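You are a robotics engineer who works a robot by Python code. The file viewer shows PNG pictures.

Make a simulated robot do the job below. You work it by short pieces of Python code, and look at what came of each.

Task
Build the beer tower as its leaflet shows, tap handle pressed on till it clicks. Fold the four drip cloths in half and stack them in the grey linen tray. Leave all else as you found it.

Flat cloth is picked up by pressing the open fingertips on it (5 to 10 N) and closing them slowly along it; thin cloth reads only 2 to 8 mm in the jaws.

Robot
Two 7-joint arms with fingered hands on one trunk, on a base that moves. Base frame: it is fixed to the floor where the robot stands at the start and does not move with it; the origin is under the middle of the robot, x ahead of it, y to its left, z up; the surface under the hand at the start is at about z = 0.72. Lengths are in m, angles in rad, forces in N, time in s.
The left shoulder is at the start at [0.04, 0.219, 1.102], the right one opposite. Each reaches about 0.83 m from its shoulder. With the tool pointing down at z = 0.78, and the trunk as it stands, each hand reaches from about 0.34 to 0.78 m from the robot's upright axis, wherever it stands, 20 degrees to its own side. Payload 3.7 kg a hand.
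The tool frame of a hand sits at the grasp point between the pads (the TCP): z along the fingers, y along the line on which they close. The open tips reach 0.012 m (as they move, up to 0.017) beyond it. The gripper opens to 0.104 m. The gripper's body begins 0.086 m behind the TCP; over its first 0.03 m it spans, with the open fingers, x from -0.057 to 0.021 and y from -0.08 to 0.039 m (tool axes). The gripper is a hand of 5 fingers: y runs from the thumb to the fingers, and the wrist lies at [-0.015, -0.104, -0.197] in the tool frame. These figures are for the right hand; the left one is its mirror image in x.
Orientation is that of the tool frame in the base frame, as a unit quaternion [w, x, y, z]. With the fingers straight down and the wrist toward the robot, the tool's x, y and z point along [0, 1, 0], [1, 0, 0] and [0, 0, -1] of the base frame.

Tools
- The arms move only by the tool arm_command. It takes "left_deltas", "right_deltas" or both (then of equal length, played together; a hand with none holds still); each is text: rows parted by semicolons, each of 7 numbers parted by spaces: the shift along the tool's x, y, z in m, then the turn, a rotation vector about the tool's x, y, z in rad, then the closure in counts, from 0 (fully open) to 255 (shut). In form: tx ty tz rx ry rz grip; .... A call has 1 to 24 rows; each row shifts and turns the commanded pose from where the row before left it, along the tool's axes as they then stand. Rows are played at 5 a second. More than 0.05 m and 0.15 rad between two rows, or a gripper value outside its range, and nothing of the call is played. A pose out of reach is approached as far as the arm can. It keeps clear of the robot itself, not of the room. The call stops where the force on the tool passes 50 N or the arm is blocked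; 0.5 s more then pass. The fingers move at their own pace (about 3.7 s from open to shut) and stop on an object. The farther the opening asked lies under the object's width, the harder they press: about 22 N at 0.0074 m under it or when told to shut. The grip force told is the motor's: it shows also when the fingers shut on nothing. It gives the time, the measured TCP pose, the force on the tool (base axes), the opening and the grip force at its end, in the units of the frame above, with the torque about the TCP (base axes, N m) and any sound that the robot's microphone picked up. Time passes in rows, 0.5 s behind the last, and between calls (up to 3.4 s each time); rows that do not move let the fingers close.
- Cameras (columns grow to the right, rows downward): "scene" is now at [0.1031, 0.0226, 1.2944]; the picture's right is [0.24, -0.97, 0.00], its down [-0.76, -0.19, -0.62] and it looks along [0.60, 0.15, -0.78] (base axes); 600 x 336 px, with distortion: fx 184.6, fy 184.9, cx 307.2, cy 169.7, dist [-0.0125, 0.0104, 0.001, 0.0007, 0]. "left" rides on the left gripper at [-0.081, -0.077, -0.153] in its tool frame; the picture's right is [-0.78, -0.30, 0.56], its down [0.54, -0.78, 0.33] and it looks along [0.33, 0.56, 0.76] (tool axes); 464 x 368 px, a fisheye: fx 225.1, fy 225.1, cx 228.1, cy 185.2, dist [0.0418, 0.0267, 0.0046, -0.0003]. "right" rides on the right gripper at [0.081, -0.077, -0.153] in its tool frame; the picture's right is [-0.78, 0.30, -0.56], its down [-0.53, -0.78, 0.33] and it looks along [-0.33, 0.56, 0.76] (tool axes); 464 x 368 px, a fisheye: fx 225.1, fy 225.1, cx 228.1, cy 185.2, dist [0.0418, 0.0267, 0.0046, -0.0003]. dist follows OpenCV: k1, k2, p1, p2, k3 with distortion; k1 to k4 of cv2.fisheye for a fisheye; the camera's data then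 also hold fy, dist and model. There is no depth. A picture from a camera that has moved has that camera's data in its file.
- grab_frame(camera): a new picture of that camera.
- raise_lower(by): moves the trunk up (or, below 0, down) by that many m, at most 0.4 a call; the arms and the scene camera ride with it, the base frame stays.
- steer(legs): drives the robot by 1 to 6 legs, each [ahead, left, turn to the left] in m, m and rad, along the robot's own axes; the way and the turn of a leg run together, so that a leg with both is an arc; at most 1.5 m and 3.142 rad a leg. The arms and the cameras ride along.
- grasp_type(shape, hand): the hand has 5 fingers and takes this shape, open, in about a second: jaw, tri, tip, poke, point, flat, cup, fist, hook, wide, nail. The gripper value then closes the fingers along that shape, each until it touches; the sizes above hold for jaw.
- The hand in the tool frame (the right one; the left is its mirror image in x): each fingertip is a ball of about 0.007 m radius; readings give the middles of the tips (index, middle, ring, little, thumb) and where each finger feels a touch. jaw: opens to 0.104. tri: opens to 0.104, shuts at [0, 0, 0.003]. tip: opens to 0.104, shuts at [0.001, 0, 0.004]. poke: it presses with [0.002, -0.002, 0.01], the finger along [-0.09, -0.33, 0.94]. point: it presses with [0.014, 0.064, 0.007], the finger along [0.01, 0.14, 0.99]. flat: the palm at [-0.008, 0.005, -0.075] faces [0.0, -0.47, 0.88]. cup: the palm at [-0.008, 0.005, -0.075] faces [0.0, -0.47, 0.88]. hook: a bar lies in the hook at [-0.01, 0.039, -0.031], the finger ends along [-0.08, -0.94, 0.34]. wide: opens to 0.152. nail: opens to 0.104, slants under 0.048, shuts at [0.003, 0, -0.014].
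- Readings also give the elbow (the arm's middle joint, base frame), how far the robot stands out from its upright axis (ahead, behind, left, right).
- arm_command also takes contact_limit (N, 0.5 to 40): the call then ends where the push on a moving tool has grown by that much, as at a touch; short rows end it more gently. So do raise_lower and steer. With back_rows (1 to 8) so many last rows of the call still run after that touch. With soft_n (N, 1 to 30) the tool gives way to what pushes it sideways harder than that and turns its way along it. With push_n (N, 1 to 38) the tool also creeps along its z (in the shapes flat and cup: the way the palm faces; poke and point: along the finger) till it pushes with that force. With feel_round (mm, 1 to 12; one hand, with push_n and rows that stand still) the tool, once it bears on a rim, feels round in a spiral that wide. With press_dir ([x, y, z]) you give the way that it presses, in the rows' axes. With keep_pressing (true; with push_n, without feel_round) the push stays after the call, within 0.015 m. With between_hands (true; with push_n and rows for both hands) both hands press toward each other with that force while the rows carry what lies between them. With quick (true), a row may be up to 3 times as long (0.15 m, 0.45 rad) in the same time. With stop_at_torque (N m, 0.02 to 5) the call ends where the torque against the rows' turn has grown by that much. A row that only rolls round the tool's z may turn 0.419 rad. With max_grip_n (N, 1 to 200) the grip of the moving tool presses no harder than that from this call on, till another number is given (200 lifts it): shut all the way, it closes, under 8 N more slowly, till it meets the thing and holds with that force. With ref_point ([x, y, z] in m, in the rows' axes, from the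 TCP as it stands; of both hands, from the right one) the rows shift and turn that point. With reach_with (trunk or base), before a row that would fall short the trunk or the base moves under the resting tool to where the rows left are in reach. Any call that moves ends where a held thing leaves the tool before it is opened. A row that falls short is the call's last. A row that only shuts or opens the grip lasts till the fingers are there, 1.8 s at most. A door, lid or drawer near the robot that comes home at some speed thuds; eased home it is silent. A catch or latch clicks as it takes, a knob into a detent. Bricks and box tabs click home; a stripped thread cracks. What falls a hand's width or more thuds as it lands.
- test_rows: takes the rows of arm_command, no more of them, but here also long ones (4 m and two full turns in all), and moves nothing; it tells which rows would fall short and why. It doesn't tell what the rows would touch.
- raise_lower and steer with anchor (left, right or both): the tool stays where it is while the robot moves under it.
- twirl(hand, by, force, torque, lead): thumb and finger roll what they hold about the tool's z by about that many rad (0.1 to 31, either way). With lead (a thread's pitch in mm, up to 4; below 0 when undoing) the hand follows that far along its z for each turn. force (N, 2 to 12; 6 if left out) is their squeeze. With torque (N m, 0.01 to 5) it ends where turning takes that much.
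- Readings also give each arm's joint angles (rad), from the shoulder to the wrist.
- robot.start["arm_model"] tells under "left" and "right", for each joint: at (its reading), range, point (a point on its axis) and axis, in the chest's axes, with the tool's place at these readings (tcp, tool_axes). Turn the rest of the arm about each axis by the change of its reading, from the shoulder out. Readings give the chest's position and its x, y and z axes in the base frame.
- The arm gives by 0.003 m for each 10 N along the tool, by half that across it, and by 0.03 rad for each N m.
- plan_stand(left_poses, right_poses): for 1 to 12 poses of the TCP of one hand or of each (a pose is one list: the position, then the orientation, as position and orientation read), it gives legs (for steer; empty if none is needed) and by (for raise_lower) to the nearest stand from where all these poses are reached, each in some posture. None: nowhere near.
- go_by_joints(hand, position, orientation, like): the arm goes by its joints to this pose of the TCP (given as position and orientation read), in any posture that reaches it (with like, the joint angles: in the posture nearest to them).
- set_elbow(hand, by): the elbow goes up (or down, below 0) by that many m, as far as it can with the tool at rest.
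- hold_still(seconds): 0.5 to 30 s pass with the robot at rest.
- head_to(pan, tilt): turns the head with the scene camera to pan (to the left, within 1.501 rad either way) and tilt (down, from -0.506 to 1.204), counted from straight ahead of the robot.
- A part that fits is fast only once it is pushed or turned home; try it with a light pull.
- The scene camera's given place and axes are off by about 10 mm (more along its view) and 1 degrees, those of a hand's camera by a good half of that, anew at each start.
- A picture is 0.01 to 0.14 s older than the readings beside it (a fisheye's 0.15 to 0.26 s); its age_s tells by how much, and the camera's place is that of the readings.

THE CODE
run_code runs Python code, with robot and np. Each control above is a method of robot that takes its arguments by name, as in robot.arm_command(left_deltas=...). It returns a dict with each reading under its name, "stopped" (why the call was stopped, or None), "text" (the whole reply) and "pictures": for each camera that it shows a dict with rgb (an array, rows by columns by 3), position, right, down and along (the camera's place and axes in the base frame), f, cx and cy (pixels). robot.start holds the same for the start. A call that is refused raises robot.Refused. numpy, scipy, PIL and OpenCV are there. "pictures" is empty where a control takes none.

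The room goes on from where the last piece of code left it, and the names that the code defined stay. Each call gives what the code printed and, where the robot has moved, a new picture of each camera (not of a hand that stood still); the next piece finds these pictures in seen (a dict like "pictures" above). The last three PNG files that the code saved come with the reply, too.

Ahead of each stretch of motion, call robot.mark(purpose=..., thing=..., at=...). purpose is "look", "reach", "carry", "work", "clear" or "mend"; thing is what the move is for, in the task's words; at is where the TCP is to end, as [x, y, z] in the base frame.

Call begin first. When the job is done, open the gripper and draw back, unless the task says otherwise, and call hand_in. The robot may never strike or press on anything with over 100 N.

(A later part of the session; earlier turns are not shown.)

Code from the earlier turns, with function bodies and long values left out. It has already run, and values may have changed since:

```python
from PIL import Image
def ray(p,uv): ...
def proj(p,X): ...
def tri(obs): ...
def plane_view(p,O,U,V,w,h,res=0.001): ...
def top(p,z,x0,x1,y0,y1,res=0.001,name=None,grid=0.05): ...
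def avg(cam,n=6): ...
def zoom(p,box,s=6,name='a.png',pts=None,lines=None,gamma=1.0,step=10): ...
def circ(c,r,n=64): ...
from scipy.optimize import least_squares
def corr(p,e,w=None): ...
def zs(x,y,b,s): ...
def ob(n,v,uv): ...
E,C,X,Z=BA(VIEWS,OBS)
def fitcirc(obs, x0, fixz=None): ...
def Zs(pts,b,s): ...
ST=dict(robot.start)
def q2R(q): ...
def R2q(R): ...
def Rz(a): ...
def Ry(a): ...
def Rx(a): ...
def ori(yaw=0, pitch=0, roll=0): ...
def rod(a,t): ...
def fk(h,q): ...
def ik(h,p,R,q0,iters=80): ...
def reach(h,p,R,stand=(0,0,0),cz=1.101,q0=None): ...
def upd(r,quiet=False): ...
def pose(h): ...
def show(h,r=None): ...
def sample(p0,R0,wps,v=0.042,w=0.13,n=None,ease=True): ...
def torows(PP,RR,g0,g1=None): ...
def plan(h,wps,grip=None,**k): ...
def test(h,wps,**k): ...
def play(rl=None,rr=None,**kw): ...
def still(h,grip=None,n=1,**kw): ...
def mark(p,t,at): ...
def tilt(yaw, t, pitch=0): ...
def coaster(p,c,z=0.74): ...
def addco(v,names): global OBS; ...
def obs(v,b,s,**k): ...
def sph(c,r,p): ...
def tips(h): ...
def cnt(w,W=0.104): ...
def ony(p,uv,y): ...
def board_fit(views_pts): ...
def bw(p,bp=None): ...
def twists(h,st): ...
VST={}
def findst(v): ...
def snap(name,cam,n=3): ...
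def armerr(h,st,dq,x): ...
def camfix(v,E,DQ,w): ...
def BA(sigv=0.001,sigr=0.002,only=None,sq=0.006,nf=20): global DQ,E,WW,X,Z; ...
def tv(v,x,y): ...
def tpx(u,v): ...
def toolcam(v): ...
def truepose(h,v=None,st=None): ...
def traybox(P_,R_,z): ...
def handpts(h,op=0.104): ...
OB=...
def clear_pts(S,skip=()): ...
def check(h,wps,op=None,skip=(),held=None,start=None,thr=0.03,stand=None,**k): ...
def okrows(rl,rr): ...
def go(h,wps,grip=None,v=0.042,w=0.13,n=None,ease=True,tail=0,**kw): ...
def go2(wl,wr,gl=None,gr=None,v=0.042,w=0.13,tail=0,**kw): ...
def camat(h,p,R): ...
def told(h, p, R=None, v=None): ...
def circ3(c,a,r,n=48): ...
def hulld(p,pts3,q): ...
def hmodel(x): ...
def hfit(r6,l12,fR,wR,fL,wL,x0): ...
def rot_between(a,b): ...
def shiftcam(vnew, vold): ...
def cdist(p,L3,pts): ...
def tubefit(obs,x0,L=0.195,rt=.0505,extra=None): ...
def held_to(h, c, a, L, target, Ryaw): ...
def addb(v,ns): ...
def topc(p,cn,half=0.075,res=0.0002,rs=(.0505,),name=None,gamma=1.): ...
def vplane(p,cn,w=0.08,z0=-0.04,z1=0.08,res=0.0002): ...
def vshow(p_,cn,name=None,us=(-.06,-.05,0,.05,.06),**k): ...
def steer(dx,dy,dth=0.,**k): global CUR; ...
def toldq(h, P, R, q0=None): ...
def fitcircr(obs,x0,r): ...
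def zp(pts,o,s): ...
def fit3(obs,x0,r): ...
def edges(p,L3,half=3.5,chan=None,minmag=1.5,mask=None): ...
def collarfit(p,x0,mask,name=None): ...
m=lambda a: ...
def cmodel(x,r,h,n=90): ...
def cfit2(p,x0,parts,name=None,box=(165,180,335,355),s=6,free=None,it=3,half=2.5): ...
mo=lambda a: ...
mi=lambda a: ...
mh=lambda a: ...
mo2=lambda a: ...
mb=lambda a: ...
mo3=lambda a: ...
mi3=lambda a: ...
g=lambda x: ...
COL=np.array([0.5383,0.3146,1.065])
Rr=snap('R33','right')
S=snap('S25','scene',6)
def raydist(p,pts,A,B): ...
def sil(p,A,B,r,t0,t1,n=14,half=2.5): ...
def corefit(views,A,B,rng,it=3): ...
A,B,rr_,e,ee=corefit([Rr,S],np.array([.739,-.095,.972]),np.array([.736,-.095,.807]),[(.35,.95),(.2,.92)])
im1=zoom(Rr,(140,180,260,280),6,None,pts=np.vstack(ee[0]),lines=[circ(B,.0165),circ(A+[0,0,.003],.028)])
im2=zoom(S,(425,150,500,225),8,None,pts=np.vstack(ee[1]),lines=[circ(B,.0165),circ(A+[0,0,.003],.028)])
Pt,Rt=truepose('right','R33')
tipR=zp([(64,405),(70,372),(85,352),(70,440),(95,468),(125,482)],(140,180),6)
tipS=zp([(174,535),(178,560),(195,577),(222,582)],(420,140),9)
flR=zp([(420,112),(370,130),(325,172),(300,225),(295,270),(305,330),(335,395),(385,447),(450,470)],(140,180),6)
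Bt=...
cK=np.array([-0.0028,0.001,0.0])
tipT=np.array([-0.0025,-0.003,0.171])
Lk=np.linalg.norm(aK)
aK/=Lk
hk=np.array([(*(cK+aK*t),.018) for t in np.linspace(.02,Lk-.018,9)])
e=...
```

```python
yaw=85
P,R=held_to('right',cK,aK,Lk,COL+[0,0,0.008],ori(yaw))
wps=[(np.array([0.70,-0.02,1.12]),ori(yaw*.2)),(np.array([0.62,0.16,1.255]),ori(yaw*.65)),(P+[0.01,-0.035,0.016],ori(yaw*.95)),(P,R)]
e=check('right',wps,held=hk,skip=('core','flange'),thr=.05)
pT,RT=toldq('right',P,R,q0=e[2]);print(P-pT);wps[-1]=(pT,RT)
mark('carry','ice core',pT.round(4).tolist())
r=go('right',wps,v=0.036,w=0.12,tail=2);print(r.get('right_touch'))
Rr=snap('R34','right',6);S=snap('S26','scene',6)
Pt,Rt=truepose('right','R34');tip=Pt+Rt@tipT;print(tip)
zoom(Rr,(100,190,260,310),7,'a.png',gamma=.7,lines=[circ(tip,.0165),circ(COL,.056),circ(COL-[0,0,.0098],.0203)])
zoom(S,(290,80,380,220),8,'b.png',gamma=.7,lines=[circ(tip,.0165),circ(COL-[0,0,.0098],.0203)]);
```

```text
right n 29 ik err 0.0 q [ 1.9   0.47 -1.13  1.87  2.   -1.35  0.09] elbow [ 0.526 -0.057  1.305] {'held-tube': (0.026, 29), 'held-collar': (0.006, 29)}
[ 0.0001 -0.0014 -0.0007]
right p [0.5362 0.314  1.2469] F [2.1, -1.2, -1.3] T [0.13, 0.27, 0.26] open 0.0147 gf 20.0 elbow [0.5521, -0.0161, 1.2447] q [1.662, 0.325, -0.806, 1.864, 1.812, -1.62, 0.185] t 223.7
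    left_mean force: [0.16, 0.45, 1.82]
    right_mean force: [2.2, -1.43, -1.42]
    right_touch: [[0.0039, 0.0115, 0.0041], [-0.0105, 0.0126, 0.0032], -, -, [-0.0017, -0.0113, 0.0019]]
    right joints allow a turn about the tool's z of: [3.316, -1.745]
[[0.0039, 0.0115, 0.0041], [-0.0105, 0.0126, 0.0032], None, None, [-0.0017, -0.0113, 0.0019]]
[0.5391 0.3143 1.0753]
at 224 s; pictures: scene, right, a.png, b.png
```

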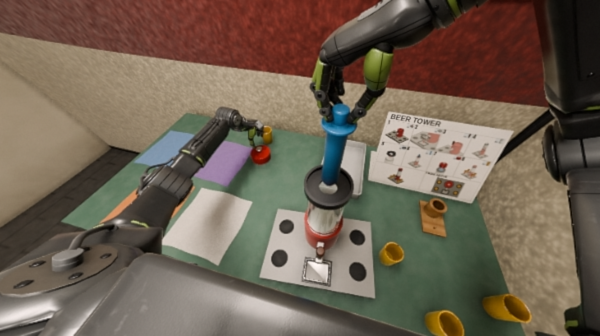

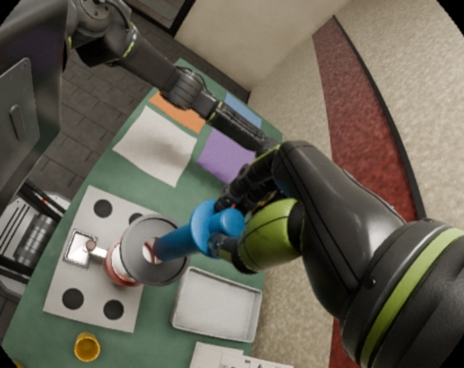

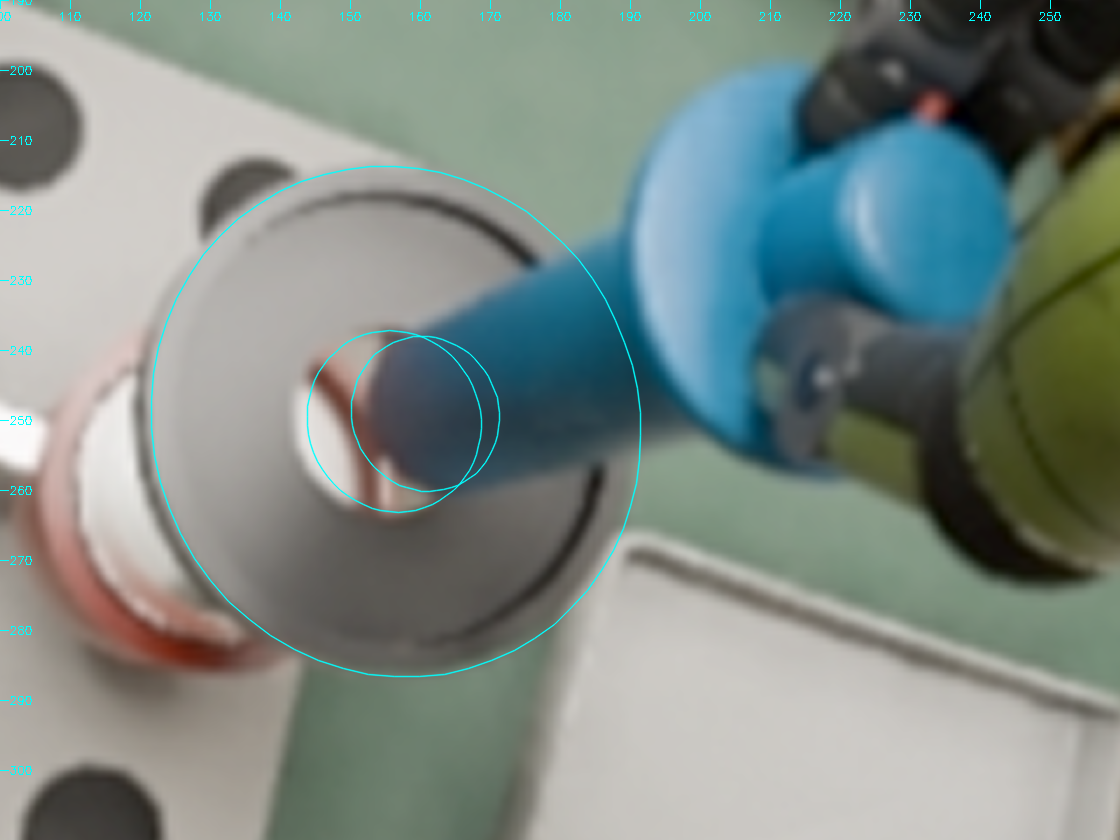

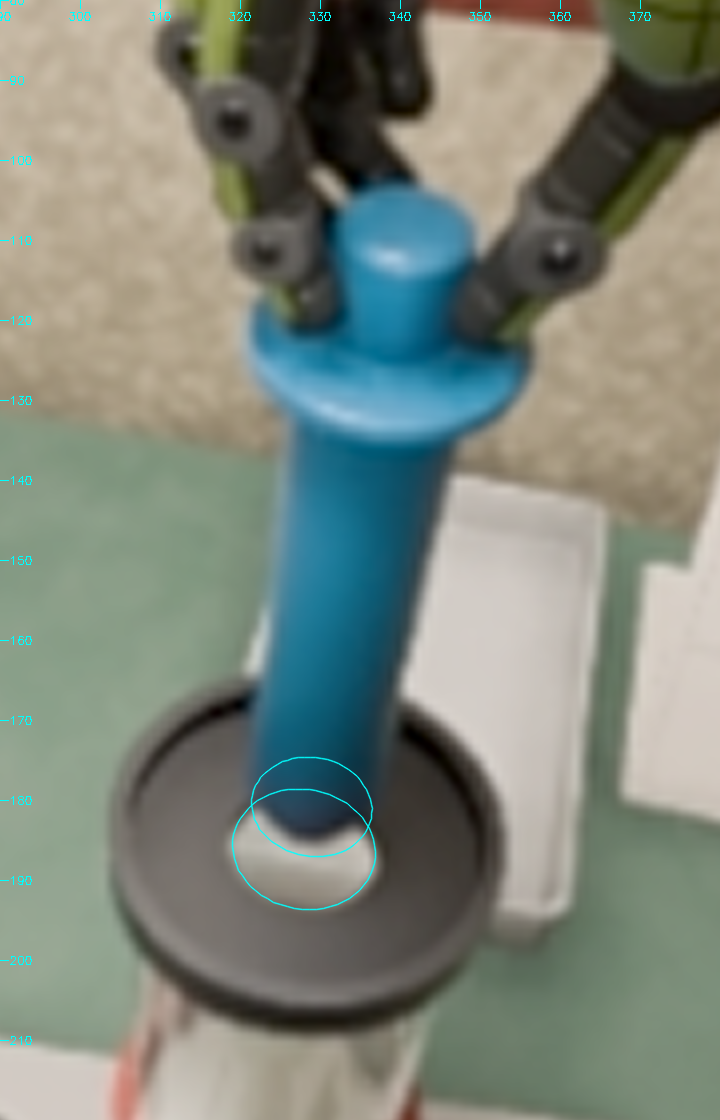

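```python
A0=Pt+Rt@(cK+aK*0.017)
A,B,rr_,e,ee=corefit([Rr,S],A0,tip,[(.35,.85),(.2,.85)]);print(A0,tip);print(A,B,rr_,e)
eh=edges(Rr,circ(COL-[0.002,0.002,.0098],.0203,60),2.5,mask=lambda a:a[0]<156,minmag=3)
eo=edges(Rr,circ(COL-[0.002,0.002,0],.056,90),2.5,mask=lambda a:a[0]>143 and not(218<a[1]<270),minmag=3)
print(fitcirc([(Rr,eh)],[*COL[:2],1.055,.02],fixz=1.0552),fitcirc([(Rr,eo)],[*COL,.056],fixz=1.065))
ehs=edges(S,circ(COL-[0,0,.0098],.0203,60),2,mask=lambda a:a[1]>185,minmag=3);print(fitcirc([(S,ehs)],[*COL[:2],1.055,.02],fixz=1.0552))
im1=zoom(Rr,(110,200,230,300),6,None,pts=np.vstack(ee[0]+[eh,eo]));im2=zoom(S,(300,110,380,210),6,None,pts=np.vstack(ee[1]+[ehs]))
Image.fromarray(np.hstack([im1,im2])).save('a.png')
```

```text
[0.5395 0.3134 1.2293] [0.5391 0.3143 1.0753]
[0.5381 0.3127 1.2293] [0.5403 0.3148 1.0753] 0.01641404508100439 0.87
(array([0.5365, 0.3135, 1.0552, 0.0206]), 0.5) (array([0.538, 0.313, 1.065, 0.054]), 0.81)
(array([0.5393, 0.3148, 1.0552, 0.0208]), 0.28)
at 224 s; pictures: a.png
```

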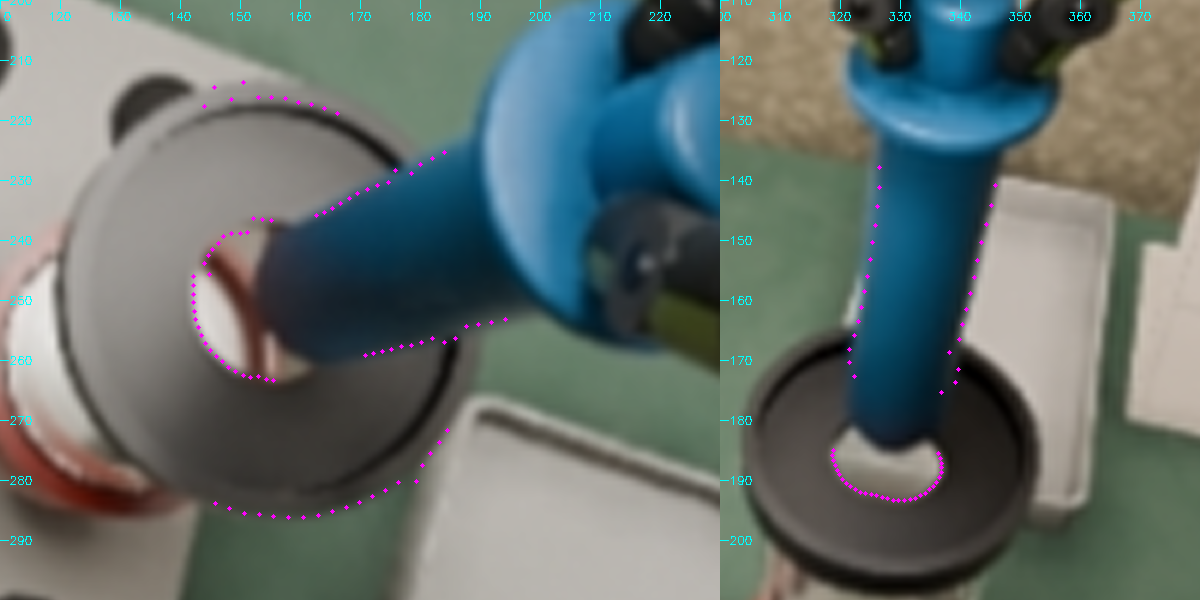

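```python
p,R=pose('right')
d=np.array([-0.0015,-0.0003,0])
mark('carry','ice core',[0.535,0.314,1.076])
r=go('right',[(p+d+[0,0,-0.008],None),(np.r_[(p+d)[:2]+[0.0007,0.0008],1.068],None)],v=0.012,ease=False,contact_limit=4);print(r.get('right_touch'))
Rr=snap('R35','right',4);S=snap('S27','scene',6)
zoom(Rr,(120,150,300,320),6,'a.png',gamma=.7)
zoom(S,(290,130,380,240),9,'b.png',gamma=.7);
```

```text
STOPPED: stopped in row 15 (right hand): the force on the tool changed by as much as was asked; the commanded pose now lies on the row's line, as far along as the tool got
right p [0.5364 0.3147 1.0771] F [-0.4, -0.2, -0.2] T [0.01, -0.05, -0.02] open 0.0145 gf 19.8 elbow [0.532, -0.0561, 1.131] q [1.281, 0.466, -1.0, 2.159, 1.494, -1.4, 0.127] t 231.4
    right_touch: [[0.0042, 0.0115, 0.0048], [-0.0089, 0.0127, 0.0044], -, -, [-0.0009, -0.0118, 0.0036]]
    right joints allow a turn about the tool's z of: [3.142, -3.142]
    stopped in row 15 (right hand): the force on the tool changed by as much as was asked; the commanded pose now lies on the row's line, as far along as the tool got
[[0.0042, 0.0115, 0.0048], [-0.0089, 0.0127, 0.0044], None, None, [-0.0009, -0.0118, 0.0036]]
at 231 s; pictures: scene, right, a.png, b.png
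```

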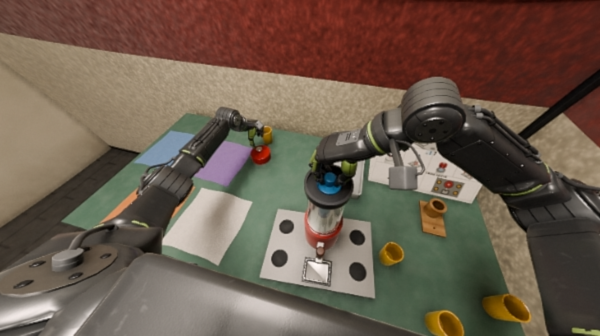

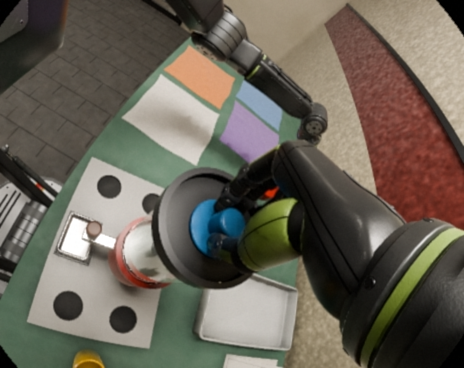

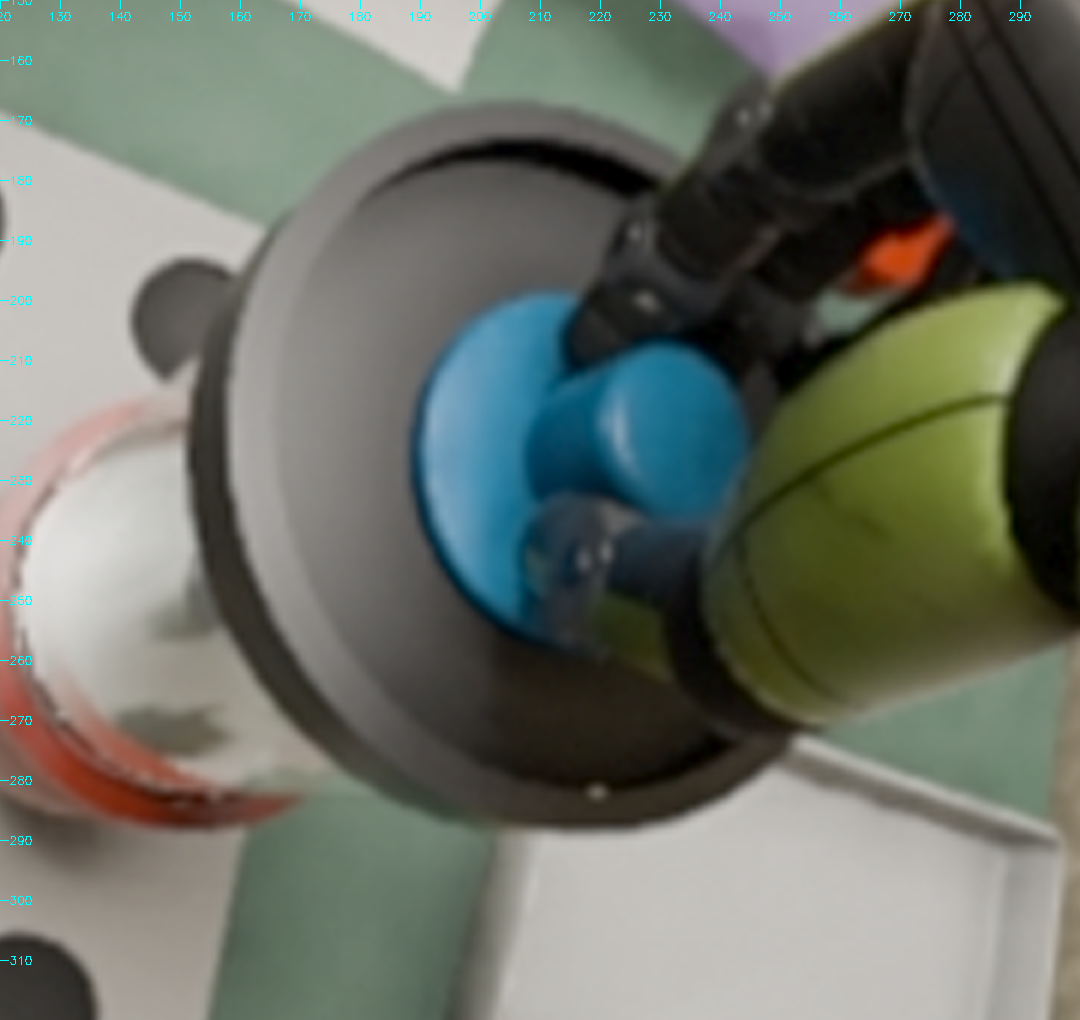

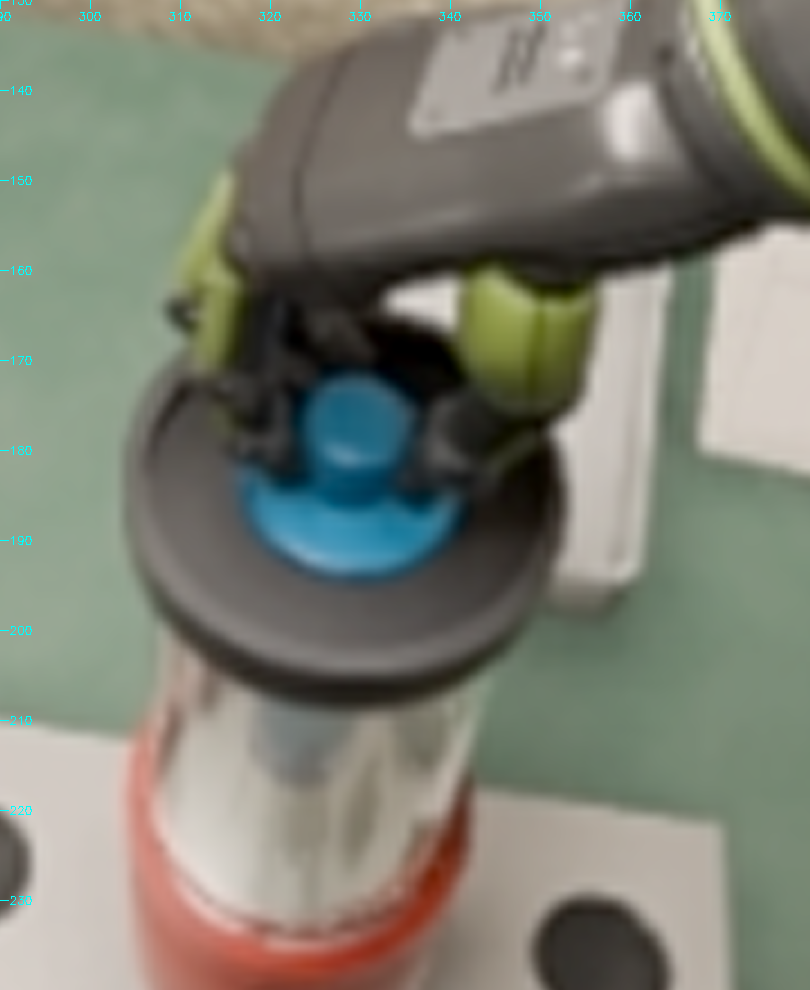

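```python
for k in('core','flange'):OB.pop(k,None)
OB['knob']=(COL[0],COL[1],0.013,1.06,1.088)
CO={k:X['B_2_c_'+k].copy() for k in('fl','nl','fr','nr')}
CUP={'A':np.array([0.5158,0.0795]),'B':np.array([0.3724,-0.0526]),'C':np.array([0.4548,-0.2241]),'D':np.array([0.965,0.6876])}
print(ARM if 'ARM' in globals() else '', [j['range'] for j in robot.start['arm_model']['right']['joints']] if 'joints' in robot.start['arm_model']['right'] else robot.start['arm_model']['right'])
p,R=pose('right')
for yaw in(30,50,70):
    wps=[(p+[0,0,0.05],None),(np.array([0.56,0.14,1.10]),ori((85+yaw)/2)),(np.r_[CUP['A'],0.88],ori(yaw)),(np.r_[CUP['A'],0.785],ori(yaw)),(np.r_[CUP['A'],0.83],ori(yaw)),(np.r_[CO['fr'][:2],0.83],ori(yaw)),(np.r_[CO['fr'][:2],0.80],ori(yaw))]
    print(yaw);check('right',wps,op=.08,skip=('cupA','knob'),thr=.04)
    rows=plan('right',wps,n=24);print(robot.test_rows(right_deltas=';'.join(rows))['text'][:300])
```

```text
 {'at': [1.02172, 0.24801, -0.38572, 1.76558, 0.4023, -2.01044, 0.46984], 'range': [[-1.15192, 2.96706], [-0.40143, 2.56563], [-2.56563, 2.56563], [0.03491, 2.51327], [-2.86234, 2.86234], [-2.00713, 2.00713], [-3.00197, 3.00197]], 'point': [[0.0393, -0.1523, 0.0004], [0.0393, -0.2209, 0.0003], [0.1181, -0.2441, -0.0479], [0.313, -0.2912, -0.1453], [0.368, -0.2567, -0.0749], [0.4459, -0.1763, 0.0897], [0.4789, -0.176, 0.0457]], 'axis': [[0.0, -1.0, -0.0016], [-0.5214, 0.0013, -0.8533], [0.8272, -0.2446, -0.5059], [0.0021, -0.8989, 0.4382], [0.3912, 0.404, 0.8269], [0.3624, -0.8935, 0.2652], [0.599, 0.0053, -0.8007]], 'slides': [False, False, False, False, False, False, False], 'tcp': [0.5497, -0.16, -0.1078], 'tool_axes': [[0.0002, 1.0, 0.0068], [1.0, -0.0001, -0.0035], [-0.0035, 0.0068, -1.0]]}
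30
right n 38 ik err 0.0349 q [ 0.58  0.86 -1.3   2.23  0.29 -1.09  0.89] elbow [ 0.378 -0.157  1.022] {'hand-tube': (0.017, 0), 'hand-collar': (-0.003, 0)}
right hand would fall short: row 12, 13, 14 (row 12: joint 4 at its end (1 is at the shoulder); short by 0.03 m and 0.052 rad; another posture of the arm reaches the last pose; with reach_with the robot looks for a place from which the rows are in reach)
right fingertips at the last pose, as now ben
50
right n 38 ik err 0.0 q [ 0.62  0.92 -1.27  2.16  0.6  -0.87  0.42] elbow [ 0.379 -0.169  1.038] {'hand-tube': (0.017, 0), 'hand-base': (0.026, 37), 'hand-collar': (-0.003, 0)}
every row is in reach
right fingertips at the last pose, as now bent (base frame): [[0.56, 0.199, 0.796], [0.574, 0.191, 0.796], [0.582, 0.174, 0.8], [0.596, 0.166, 0.812], [0.545, 0.172, 0.797]]
70
right n 38 ik err 0.0 q [ 0.68  0.91 -1.25  2.06  1.02 -0.81 -0.17] elbow [ 0.388 -0.168  1.045] {'hand-tube': (0.017, 0), 'hand-base': (0.012, 38), 'hand-collar': (-0.003, 0)}
every row is in reach
right fingertips at the last pose, as now bent (base frame): [[0.555, 0.2, 0.796], [0.571, 0.197, 0.796], [0.584, 0.184, 0.8], [0.6, 0.181, 0.812], [0.55, 0.17, 0.797]]
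at 231 s; pictures: scene
```

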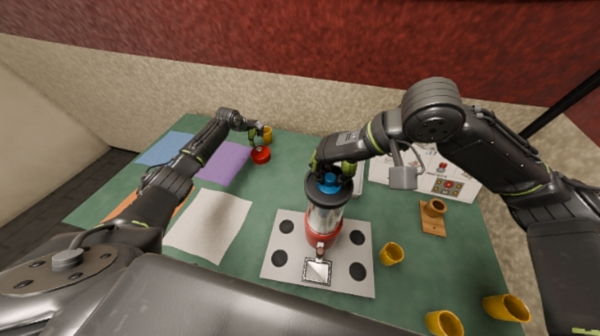

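```python
p,R=pose('right')
mark('clear','ice core',(p+[0,0,0.05]).round(4).tolist())
r=still('right',cnt(0.036,.152),n=1)
r=go('right',[(p+[0,0,0.045],None)],v=0.02)
pA,RA=toldq('right',np.r_[CUP['A'],0.85]-ori(52)@[-0.003,0,0],ori(52))
wr=[(np.array([0.555,0.17,1.11]),ori(70)),(np.array([0.535,0.085,0.97]),ori(57)),(pA,RA)]
check('right',wr,op=.08,thr=.04)
Pl,Rl=truepose('left','L44');pl0=np.array(VST['L44']['left_position'])
LID=np.array([0.8483,0.6800,0.7730])
plg=pl0+(LID-Rl@[0.0025,0,0]-Pl);print(plg)
wl=[(plg+[0,0,0.03],None),(plg+[0,0,0.008],None)]
mark('reach','red lid',plg.round(4).tolist())
r=go2(wl,wr,cnt(0.046,.152),cnt(0.082,.152),tail=1)
L=snap('L45','left');Rr=snap('R36','right');S=snap('S28','scene')
A=topc(L,[0.8483,0.680,0.781],half=.06,res=.00018,rs=(.0135,));B=topc(L,[0.8483,0.680,0.76],half=.06,res=.00018,rs=(.047,.0135))
Image.fromarray(np.hstack([A,B])).save('a.png')
topc(Rr,np.r_[CUP['A'],0.797],half=.06,res=.00018,rs=(.03,),name='b.png')
zoom(S,(290,150,380,250),9,'c.png',gamma=.7);
```

```text
right p [0.5368 0.3145 1.0772] F [-0.2, -0.2, -0.1] T [0.02, -0.02, -0.02] open 0.0348 gf 0.1 elbow [0.532, -0.0561, 1.131] q [1.281, 0.466, -1.0, 2.157, 1.494, -1.4, 0.126] t 232.6
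    left_mean force: [0.2, 0.46, 1.73]
    right_mean force: [-0.37, -0.08, -0.02]
    right joints allow a turn about the tool's z of: [3.142, -3.142]
right p [0.5362 0.3146 1.1224] F [0.1, -0.2, -0.1] T [0.02, 0.02, 0.0] open 0.0348 gf 0.0 elbow [0.5419, -0.0461, 1.16] q [1.382, 0.431, -0.941, 2.112, 1.593, -1.461, 0.159] t 233.8
    right joints allow a turn about the tool's z of: [3.316, -3.142]
right n 22 ik err 0.0 q [ 0.75  1.39 -1.38  2.35  0.88 -0.6   0.22] elbow [ 0.307 -0.237  1.15 ] {'hand-collar': (0.039, 5), 'hand-knob': (0.022, 2)}
[0.8499 0.6734 0.7733]
left p [0.8491 0.6723 0.7819] F [0.2, 0.6, 1.6] T [-0.04, 0.15, -0.09] open 0.0475 gf 0.1 elbow [0.451, 0.676, 1.0242] q [0.784, 0.586, -0.609, 0.88, 0.805, -0.808, 0.003] t 237.2
right p [0.5138 0.0823 0.8503] F [-0.7, 0.1, -0.1] T [0.0, -0.09, -0.08] open 0.0838 gf 0.1 elbow [0.2901, -0.2351, 1.1309] q [0.368, 1.36, -0.956, 2.346, 0.939, -0.67, 0.124] t 237.2
    left joints allow a turn about the tool's z of: [0.524, -1.396]
    right joints allow a turn about the tool's z of: [0.698, -4.189]
at 237 s; pictures: scene, right, left, a.png, b.png, c.png
```

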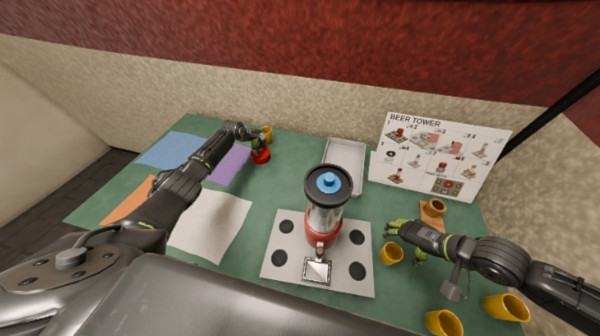

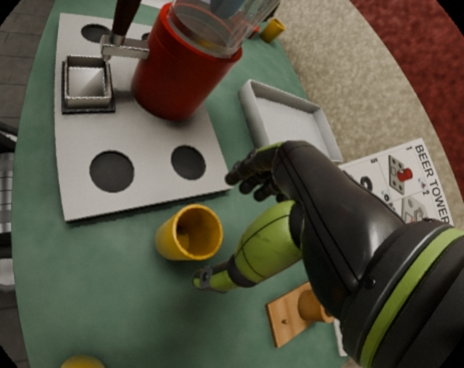

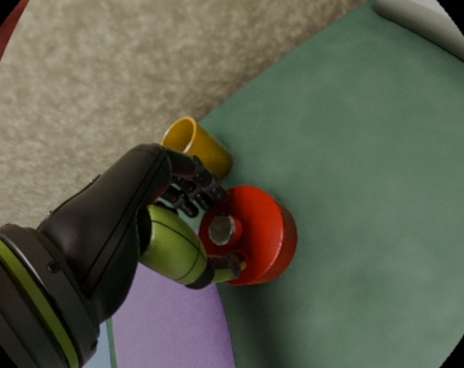

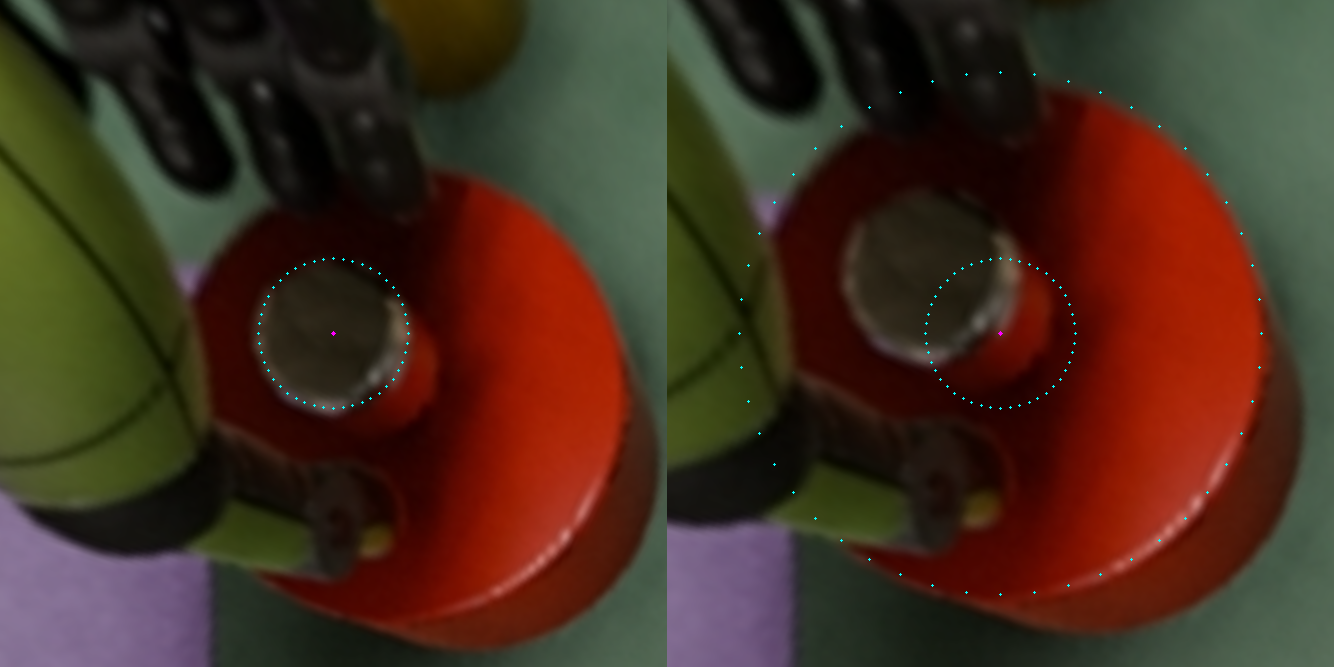

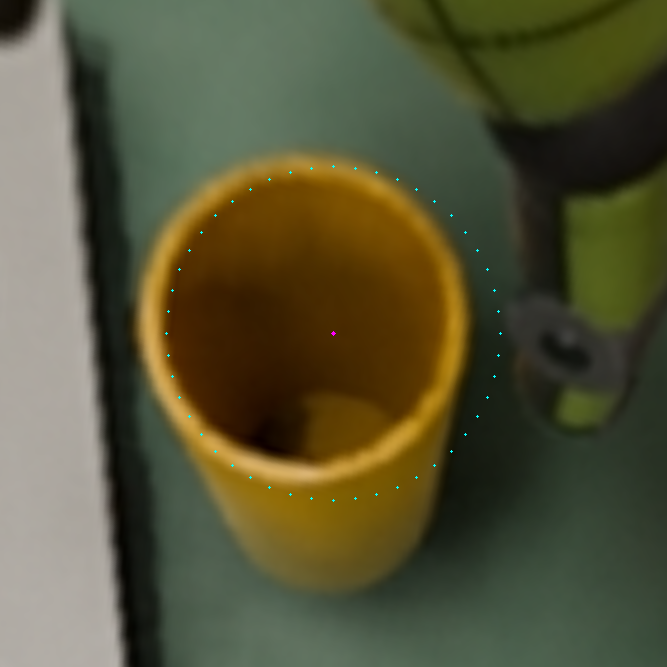

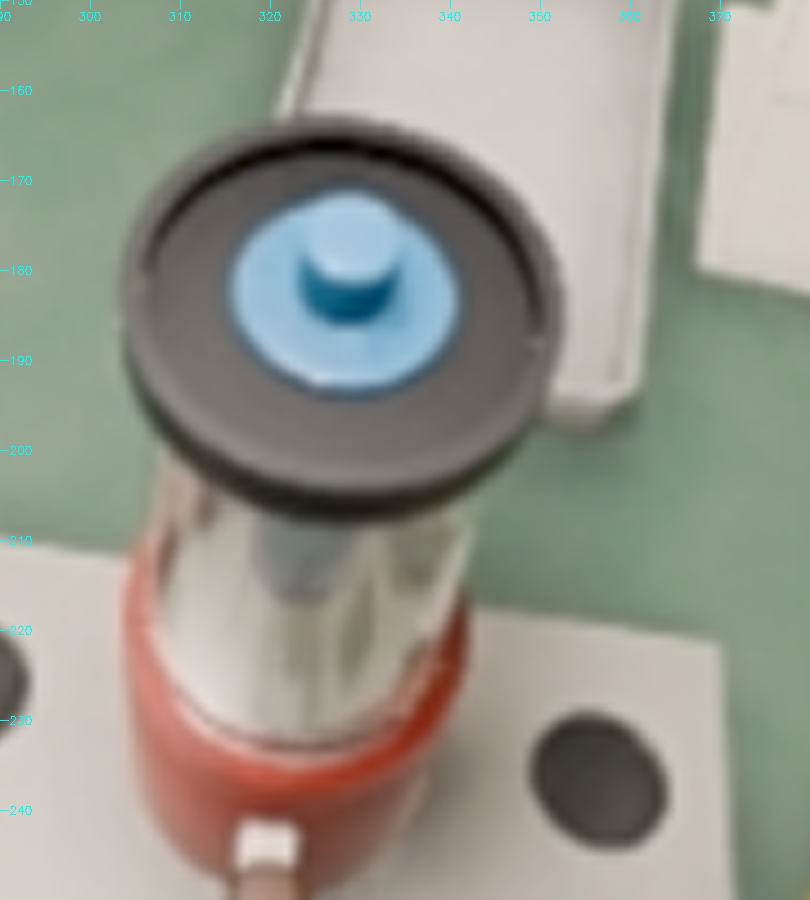

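```python
Pl,Rl=truepose('left','L45');p,R=pose('left')
kn=np.array([0.8481,0.6802,0.781]);print(Rl.T@(kn-Pl))
plg=p+(np.r_[kn[:2],0.7735]-Rl@[0.0025,0,0]-Pl);print(plg)
r=go('left',[(plg,None)],v=0.004,ease=False,contact_limit=3)
r=still('left',255,n=1,max_grip_n=20)
print(ST['left_fingertips'],r.get('left_touch'))
L=snap('L46','left')
A=topc(L,[0.8483,0.680,0.781],half=.06,res=.00018,rs=(.0135,));B=topc(L,[0.8483,0.680,0.76],half=.06,res=.00018,rs=(.047,.0135))
Image.fromarray(np.hstack([A,B])).save('a.png')
```

```text
[0.0038 0.0008 0.0003]
[0.8499 0.6736 0.7741]
left p [0.8499 0.6738 0.7735] F [0.2, 0.3, 0.0] T [-0.04, 0.03, -0.03] open 0.0475 gf 0.0 elbow [0.453, 0.6721, 1.0219] q [0.787, 0.571, -0.609, 0.84, 0.812, -0.784, -0.021] t 238.0
    left joints allow a turn about the tool's z of: [0.349, -1.222]
left p [0.8496 0.6735 0.774 ] F [-0.3, -0.6, 0.1] T [0.05, 0.0, 0.01] open 0.019 gf 13.8 elbow [0.453, 0.6721, 1.0219] q [0.785, 0.572, -0.609, 0.841, 0.812, -0.784, -0.019] t 240.1
    left_mean force: [0.03, -0.04, 0.14]
    left_touch: [[-0.0037, 0.0116, 0.0052], [0.0092, 0.0118, 0.0046], -, -, [0.0007, -0.0141, 0.0026]]
    right_mean force: [-0.81, 0.17, -0.07]
    left joints allow a turn about the tool's z of: [0.349, -1.222]
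[[-0.006, 0.0152, 0.0046], [0.0114, 0.0168, 0.0046], [0.0281, 0.0109, -0.0001], [0.0436, 0.0129, -0.0117], [-0.0004, -0.0201, 0.0023]] [[-0.0037, 0.0116, 0.0052], [0.0092, 0.0118, 0.0046], None, None, [0.0007, -0.0141, 0.0026]]
at 240 s; pictures: scene, left, a.png
```

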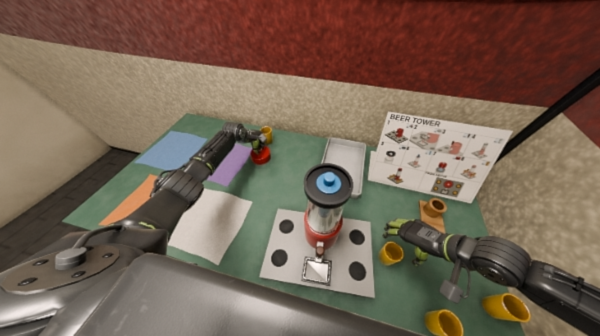

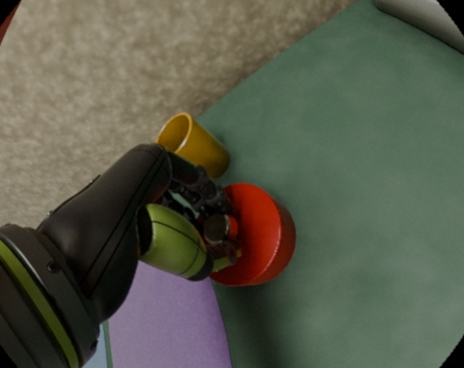

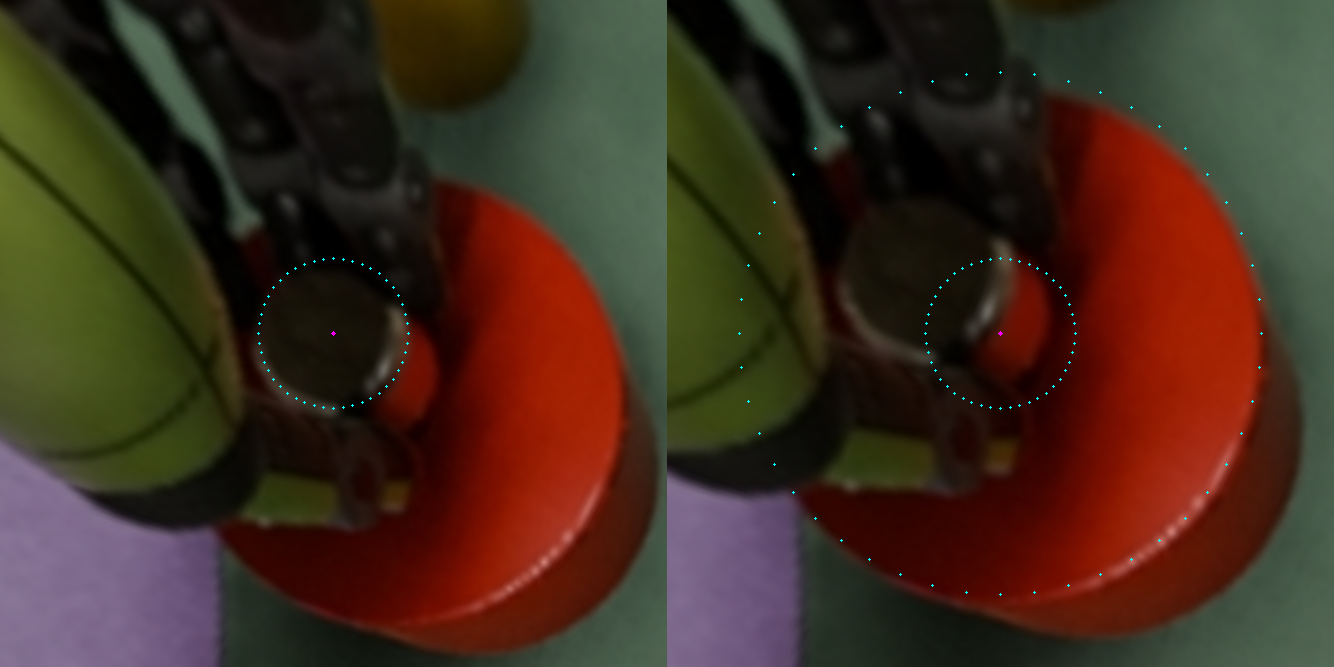

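```python
p,R=pose('left')
mark('carry','red lid',(p+[0,0,0.05]).round(4).tolist())
r=go('left',[(p+[-0.008,-0.004,0.05],None)],v=0.012,tail=1);print(r.get('left_touch'))
L=snap('L47','left')
def lidfit(p_,x0,name=None):
    x=np.array(x0,float);mk=lambda a:a[0]>238 or a[1]>278
    for k in range(2):
        q=proj(p_,cmodel(x,.047,0));xm=q[:,0].max()
        e1=edges(p_,cmodel(x,.047,0),2.5,mask=lambda a:a[0]>240 and a[1]<200 or (222<a[0]<250 and a[1]>275),minmag=4)
        e2=edges(p_,cmodel(x,.047,.0397),2.5,mask=lambda a:a[0]>283,minmag=4)
        e3=edges(p_,cmodel(x,.047,0),2.0,mask=lambda a:a[0]>270 and 205<a[1]<265,minmag=2)
        f=lambda x:np.r_[cdist(p_,cmodel(x,.047,0,240),np.vstack([e1,e3])),cdist(p_,cmodel(x,.047,.0397,240),e2),(x[2]-x0[2])*500]
        so=least_squares(f,x,x_scale=[.001]*3+[.02]*2,loss='soft_l1',f_scale=.3);x=so.x
    if name: zoom(p_,(190,165,320,300),7,name,pts=np.vstack([e1,e2,e3]),gamma=.7)
    return x.round(4),round(float(np.sqrt(np.mean(so.fun**2))),2)
x46=lidfit(C['L46'],[.847,.68,.76,0,0],'a.png');print(x46)
P46,R46=truepose('left','L46');cL=R46.T@(x46[0][:3]-P46)
P47,R47=truepose('left','L47');x47=lidfit(L,[*(P47+R47@cL),0,0],'b.png');print(x47,cL,R47.T@(x47[0][:3]-P47))
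```

```text
left p [0.8421 0.6693 0.8236] F [0.1, -0.1, -1.0] T [0.01, 0.01, -0.01] open 0.016 gf 20.0 elbow [0.441, 0.694, 1.03] q [0.773, 0.653, -0.592, 1.059, 0.782, -0.93, 0.093] t 241.8
    left_touch: [[-0.0044, 0.0109, 0.0049], [0.0094, 0.0122, 0.0052], -, -, [0.0011, -0.0138, 0.0032]]
    left joints allow a turn about the tool's z of: [0.698, -1.571]
[[-0.0044, 0.0109, 0.0049], [0.0094, 0.0122, 0.0052], None, None, [0.0011, -0.0138, 0.0032]]
(array([ 0.8476,  0.6811,  0.7568, -0.0067, -0.0048]), 0.41)
(array([0.8407, 0.6778, 0.8066, 0.0062, 0.0009]), 0.34) [ 0.0035 -0.0002  0.0166] [0.0042 0.     0.0168]
at 242 s; pictures: scene, left, a.png, b.png
```

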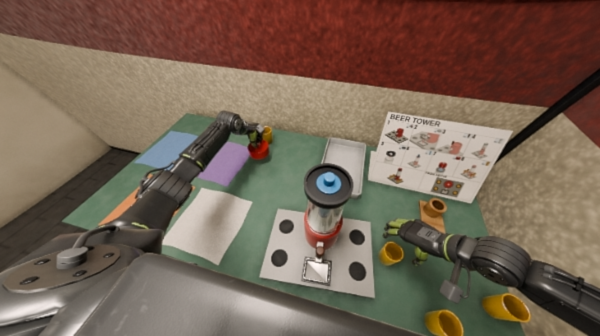

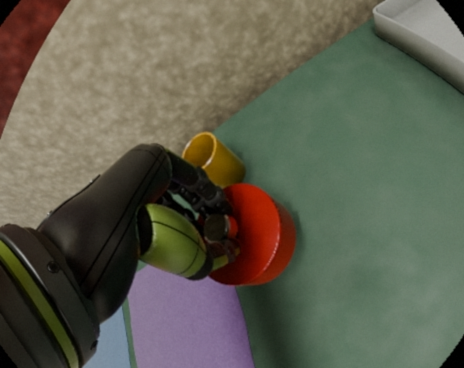

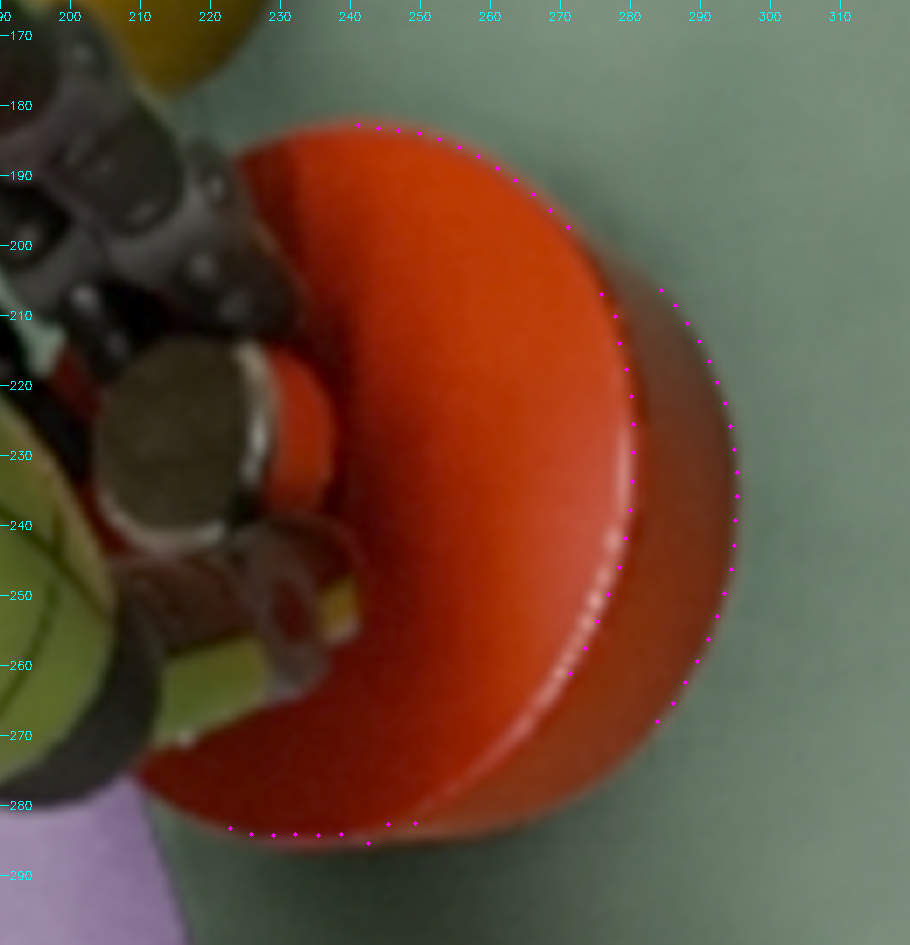

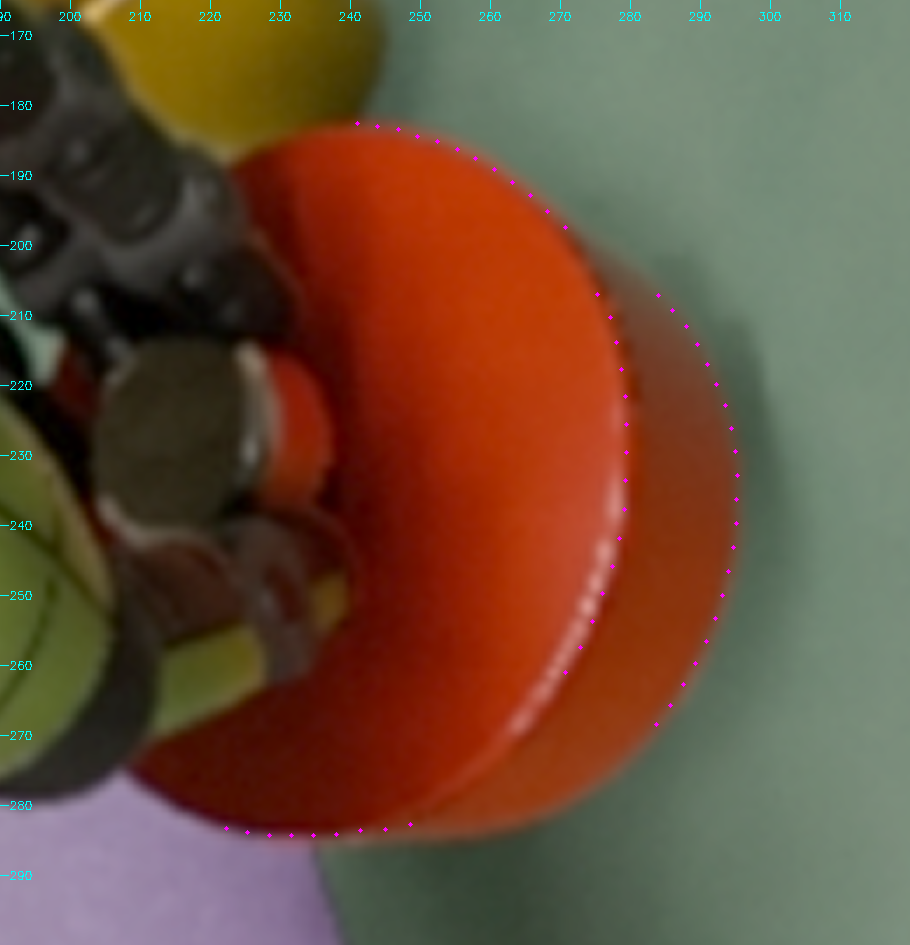

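```python
cLd=np.array([0.0032,-0.0008,0.0145]);aL=R46.T@np.array([0,0,-1.]);LL=0.0385
OB.pop('lid',None)
P,R=held_to('left',cLd,aL,LL,np.array([COL[0],COL[1],1.073]),ori(-88))
hl=np.array([(*q,0.012) for hh in(.012,.027) for q in circ3(cLd+aL*hh,aL,0.036,16)])
wps=[(np.array([0.76,0.59,1.0]),ori(-22)),(np.array([0.65,0.45,1.16]),ori(-58)),(P+[0.012,0.025,0.045],ori(-84)),(P+[0,0,0.022],R),(P,R)]
e=check('left',wps,held=hl,thr=.04)
pT,RT=toldq('left',P,R,q0=e[2]);print(P-pT);wps[-1]=(pT,RT);wps[-2]=(pT+[0,0,0.022],RT)
mark('carry','red lid',pT.round(4).tolist())
r=go('left',wps,v=0.038,w=0.12,tail=2);print(r.get('left_touch'))
L=snap('L48','left',4);S=snap('S29','scene',6)
Pt,Rt=truepose('left','L48');c0=Pt+Rt@cLd;print(c0)
zoom(L,(180,160,360,330),6,'a.png',gamma=.7,lines=[circ(c0,.046),circ(c0-[0,0,LL],.046),circ(COL,.056),circ(COL,.0502)])
zoom(S,(290,130,380,230),10,'b.png',gamma=.7,lines=[circ(c0,.046),circ(c0-[0,0,LL],.046),circ(COL,.056)]);
```

```text
left n 33 ik err 0.0 q [ 1.63  0.68 -1.2   2.13  1.86 -1.24 -0.04] elbow [0.507 0.694 1.227] {'hand-knob': (0.028, 33), 'held-tube': (0.029, 33), 'held-collar': (0.009, 33), 'held-knob': (0.009, 33)}
[0.0021 0.0013 0.0028]
left p [0.5332 0.3125 1.1228] F [-0.2, -0.3, -2.4] T [-0.1, 0.0, 0.05] open 0.016 gf 19.5 elbow [0.528, 0.6439, 1.133] q [1.269, 0.48, -0.775, 2.142, 1.656, -1.611, 0.035] t 246.8
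    left_mean force: [0.02, -0.45, -2.51]
    left_touch: [[-0.0046, 0.0116, 0.0047], [0.0089, 0.0116, 0.0043], -, -, [0.0007, -0.0138, 0.0033]]
    right_mean force: [-0.73, 0.37, -0.17]
    left joints allow a turn about the tool's z of: [2.967, -3.491]
[[-0.0046, 0.0116, 0.0047], [0.0089, 0.0116, 0.0043], None, None, [0.0007, -0.0138, 0.0033]]
[0.5385 0.3155 1.1102]
at 247 s; pictures: scene, left, a.png, b.png
```

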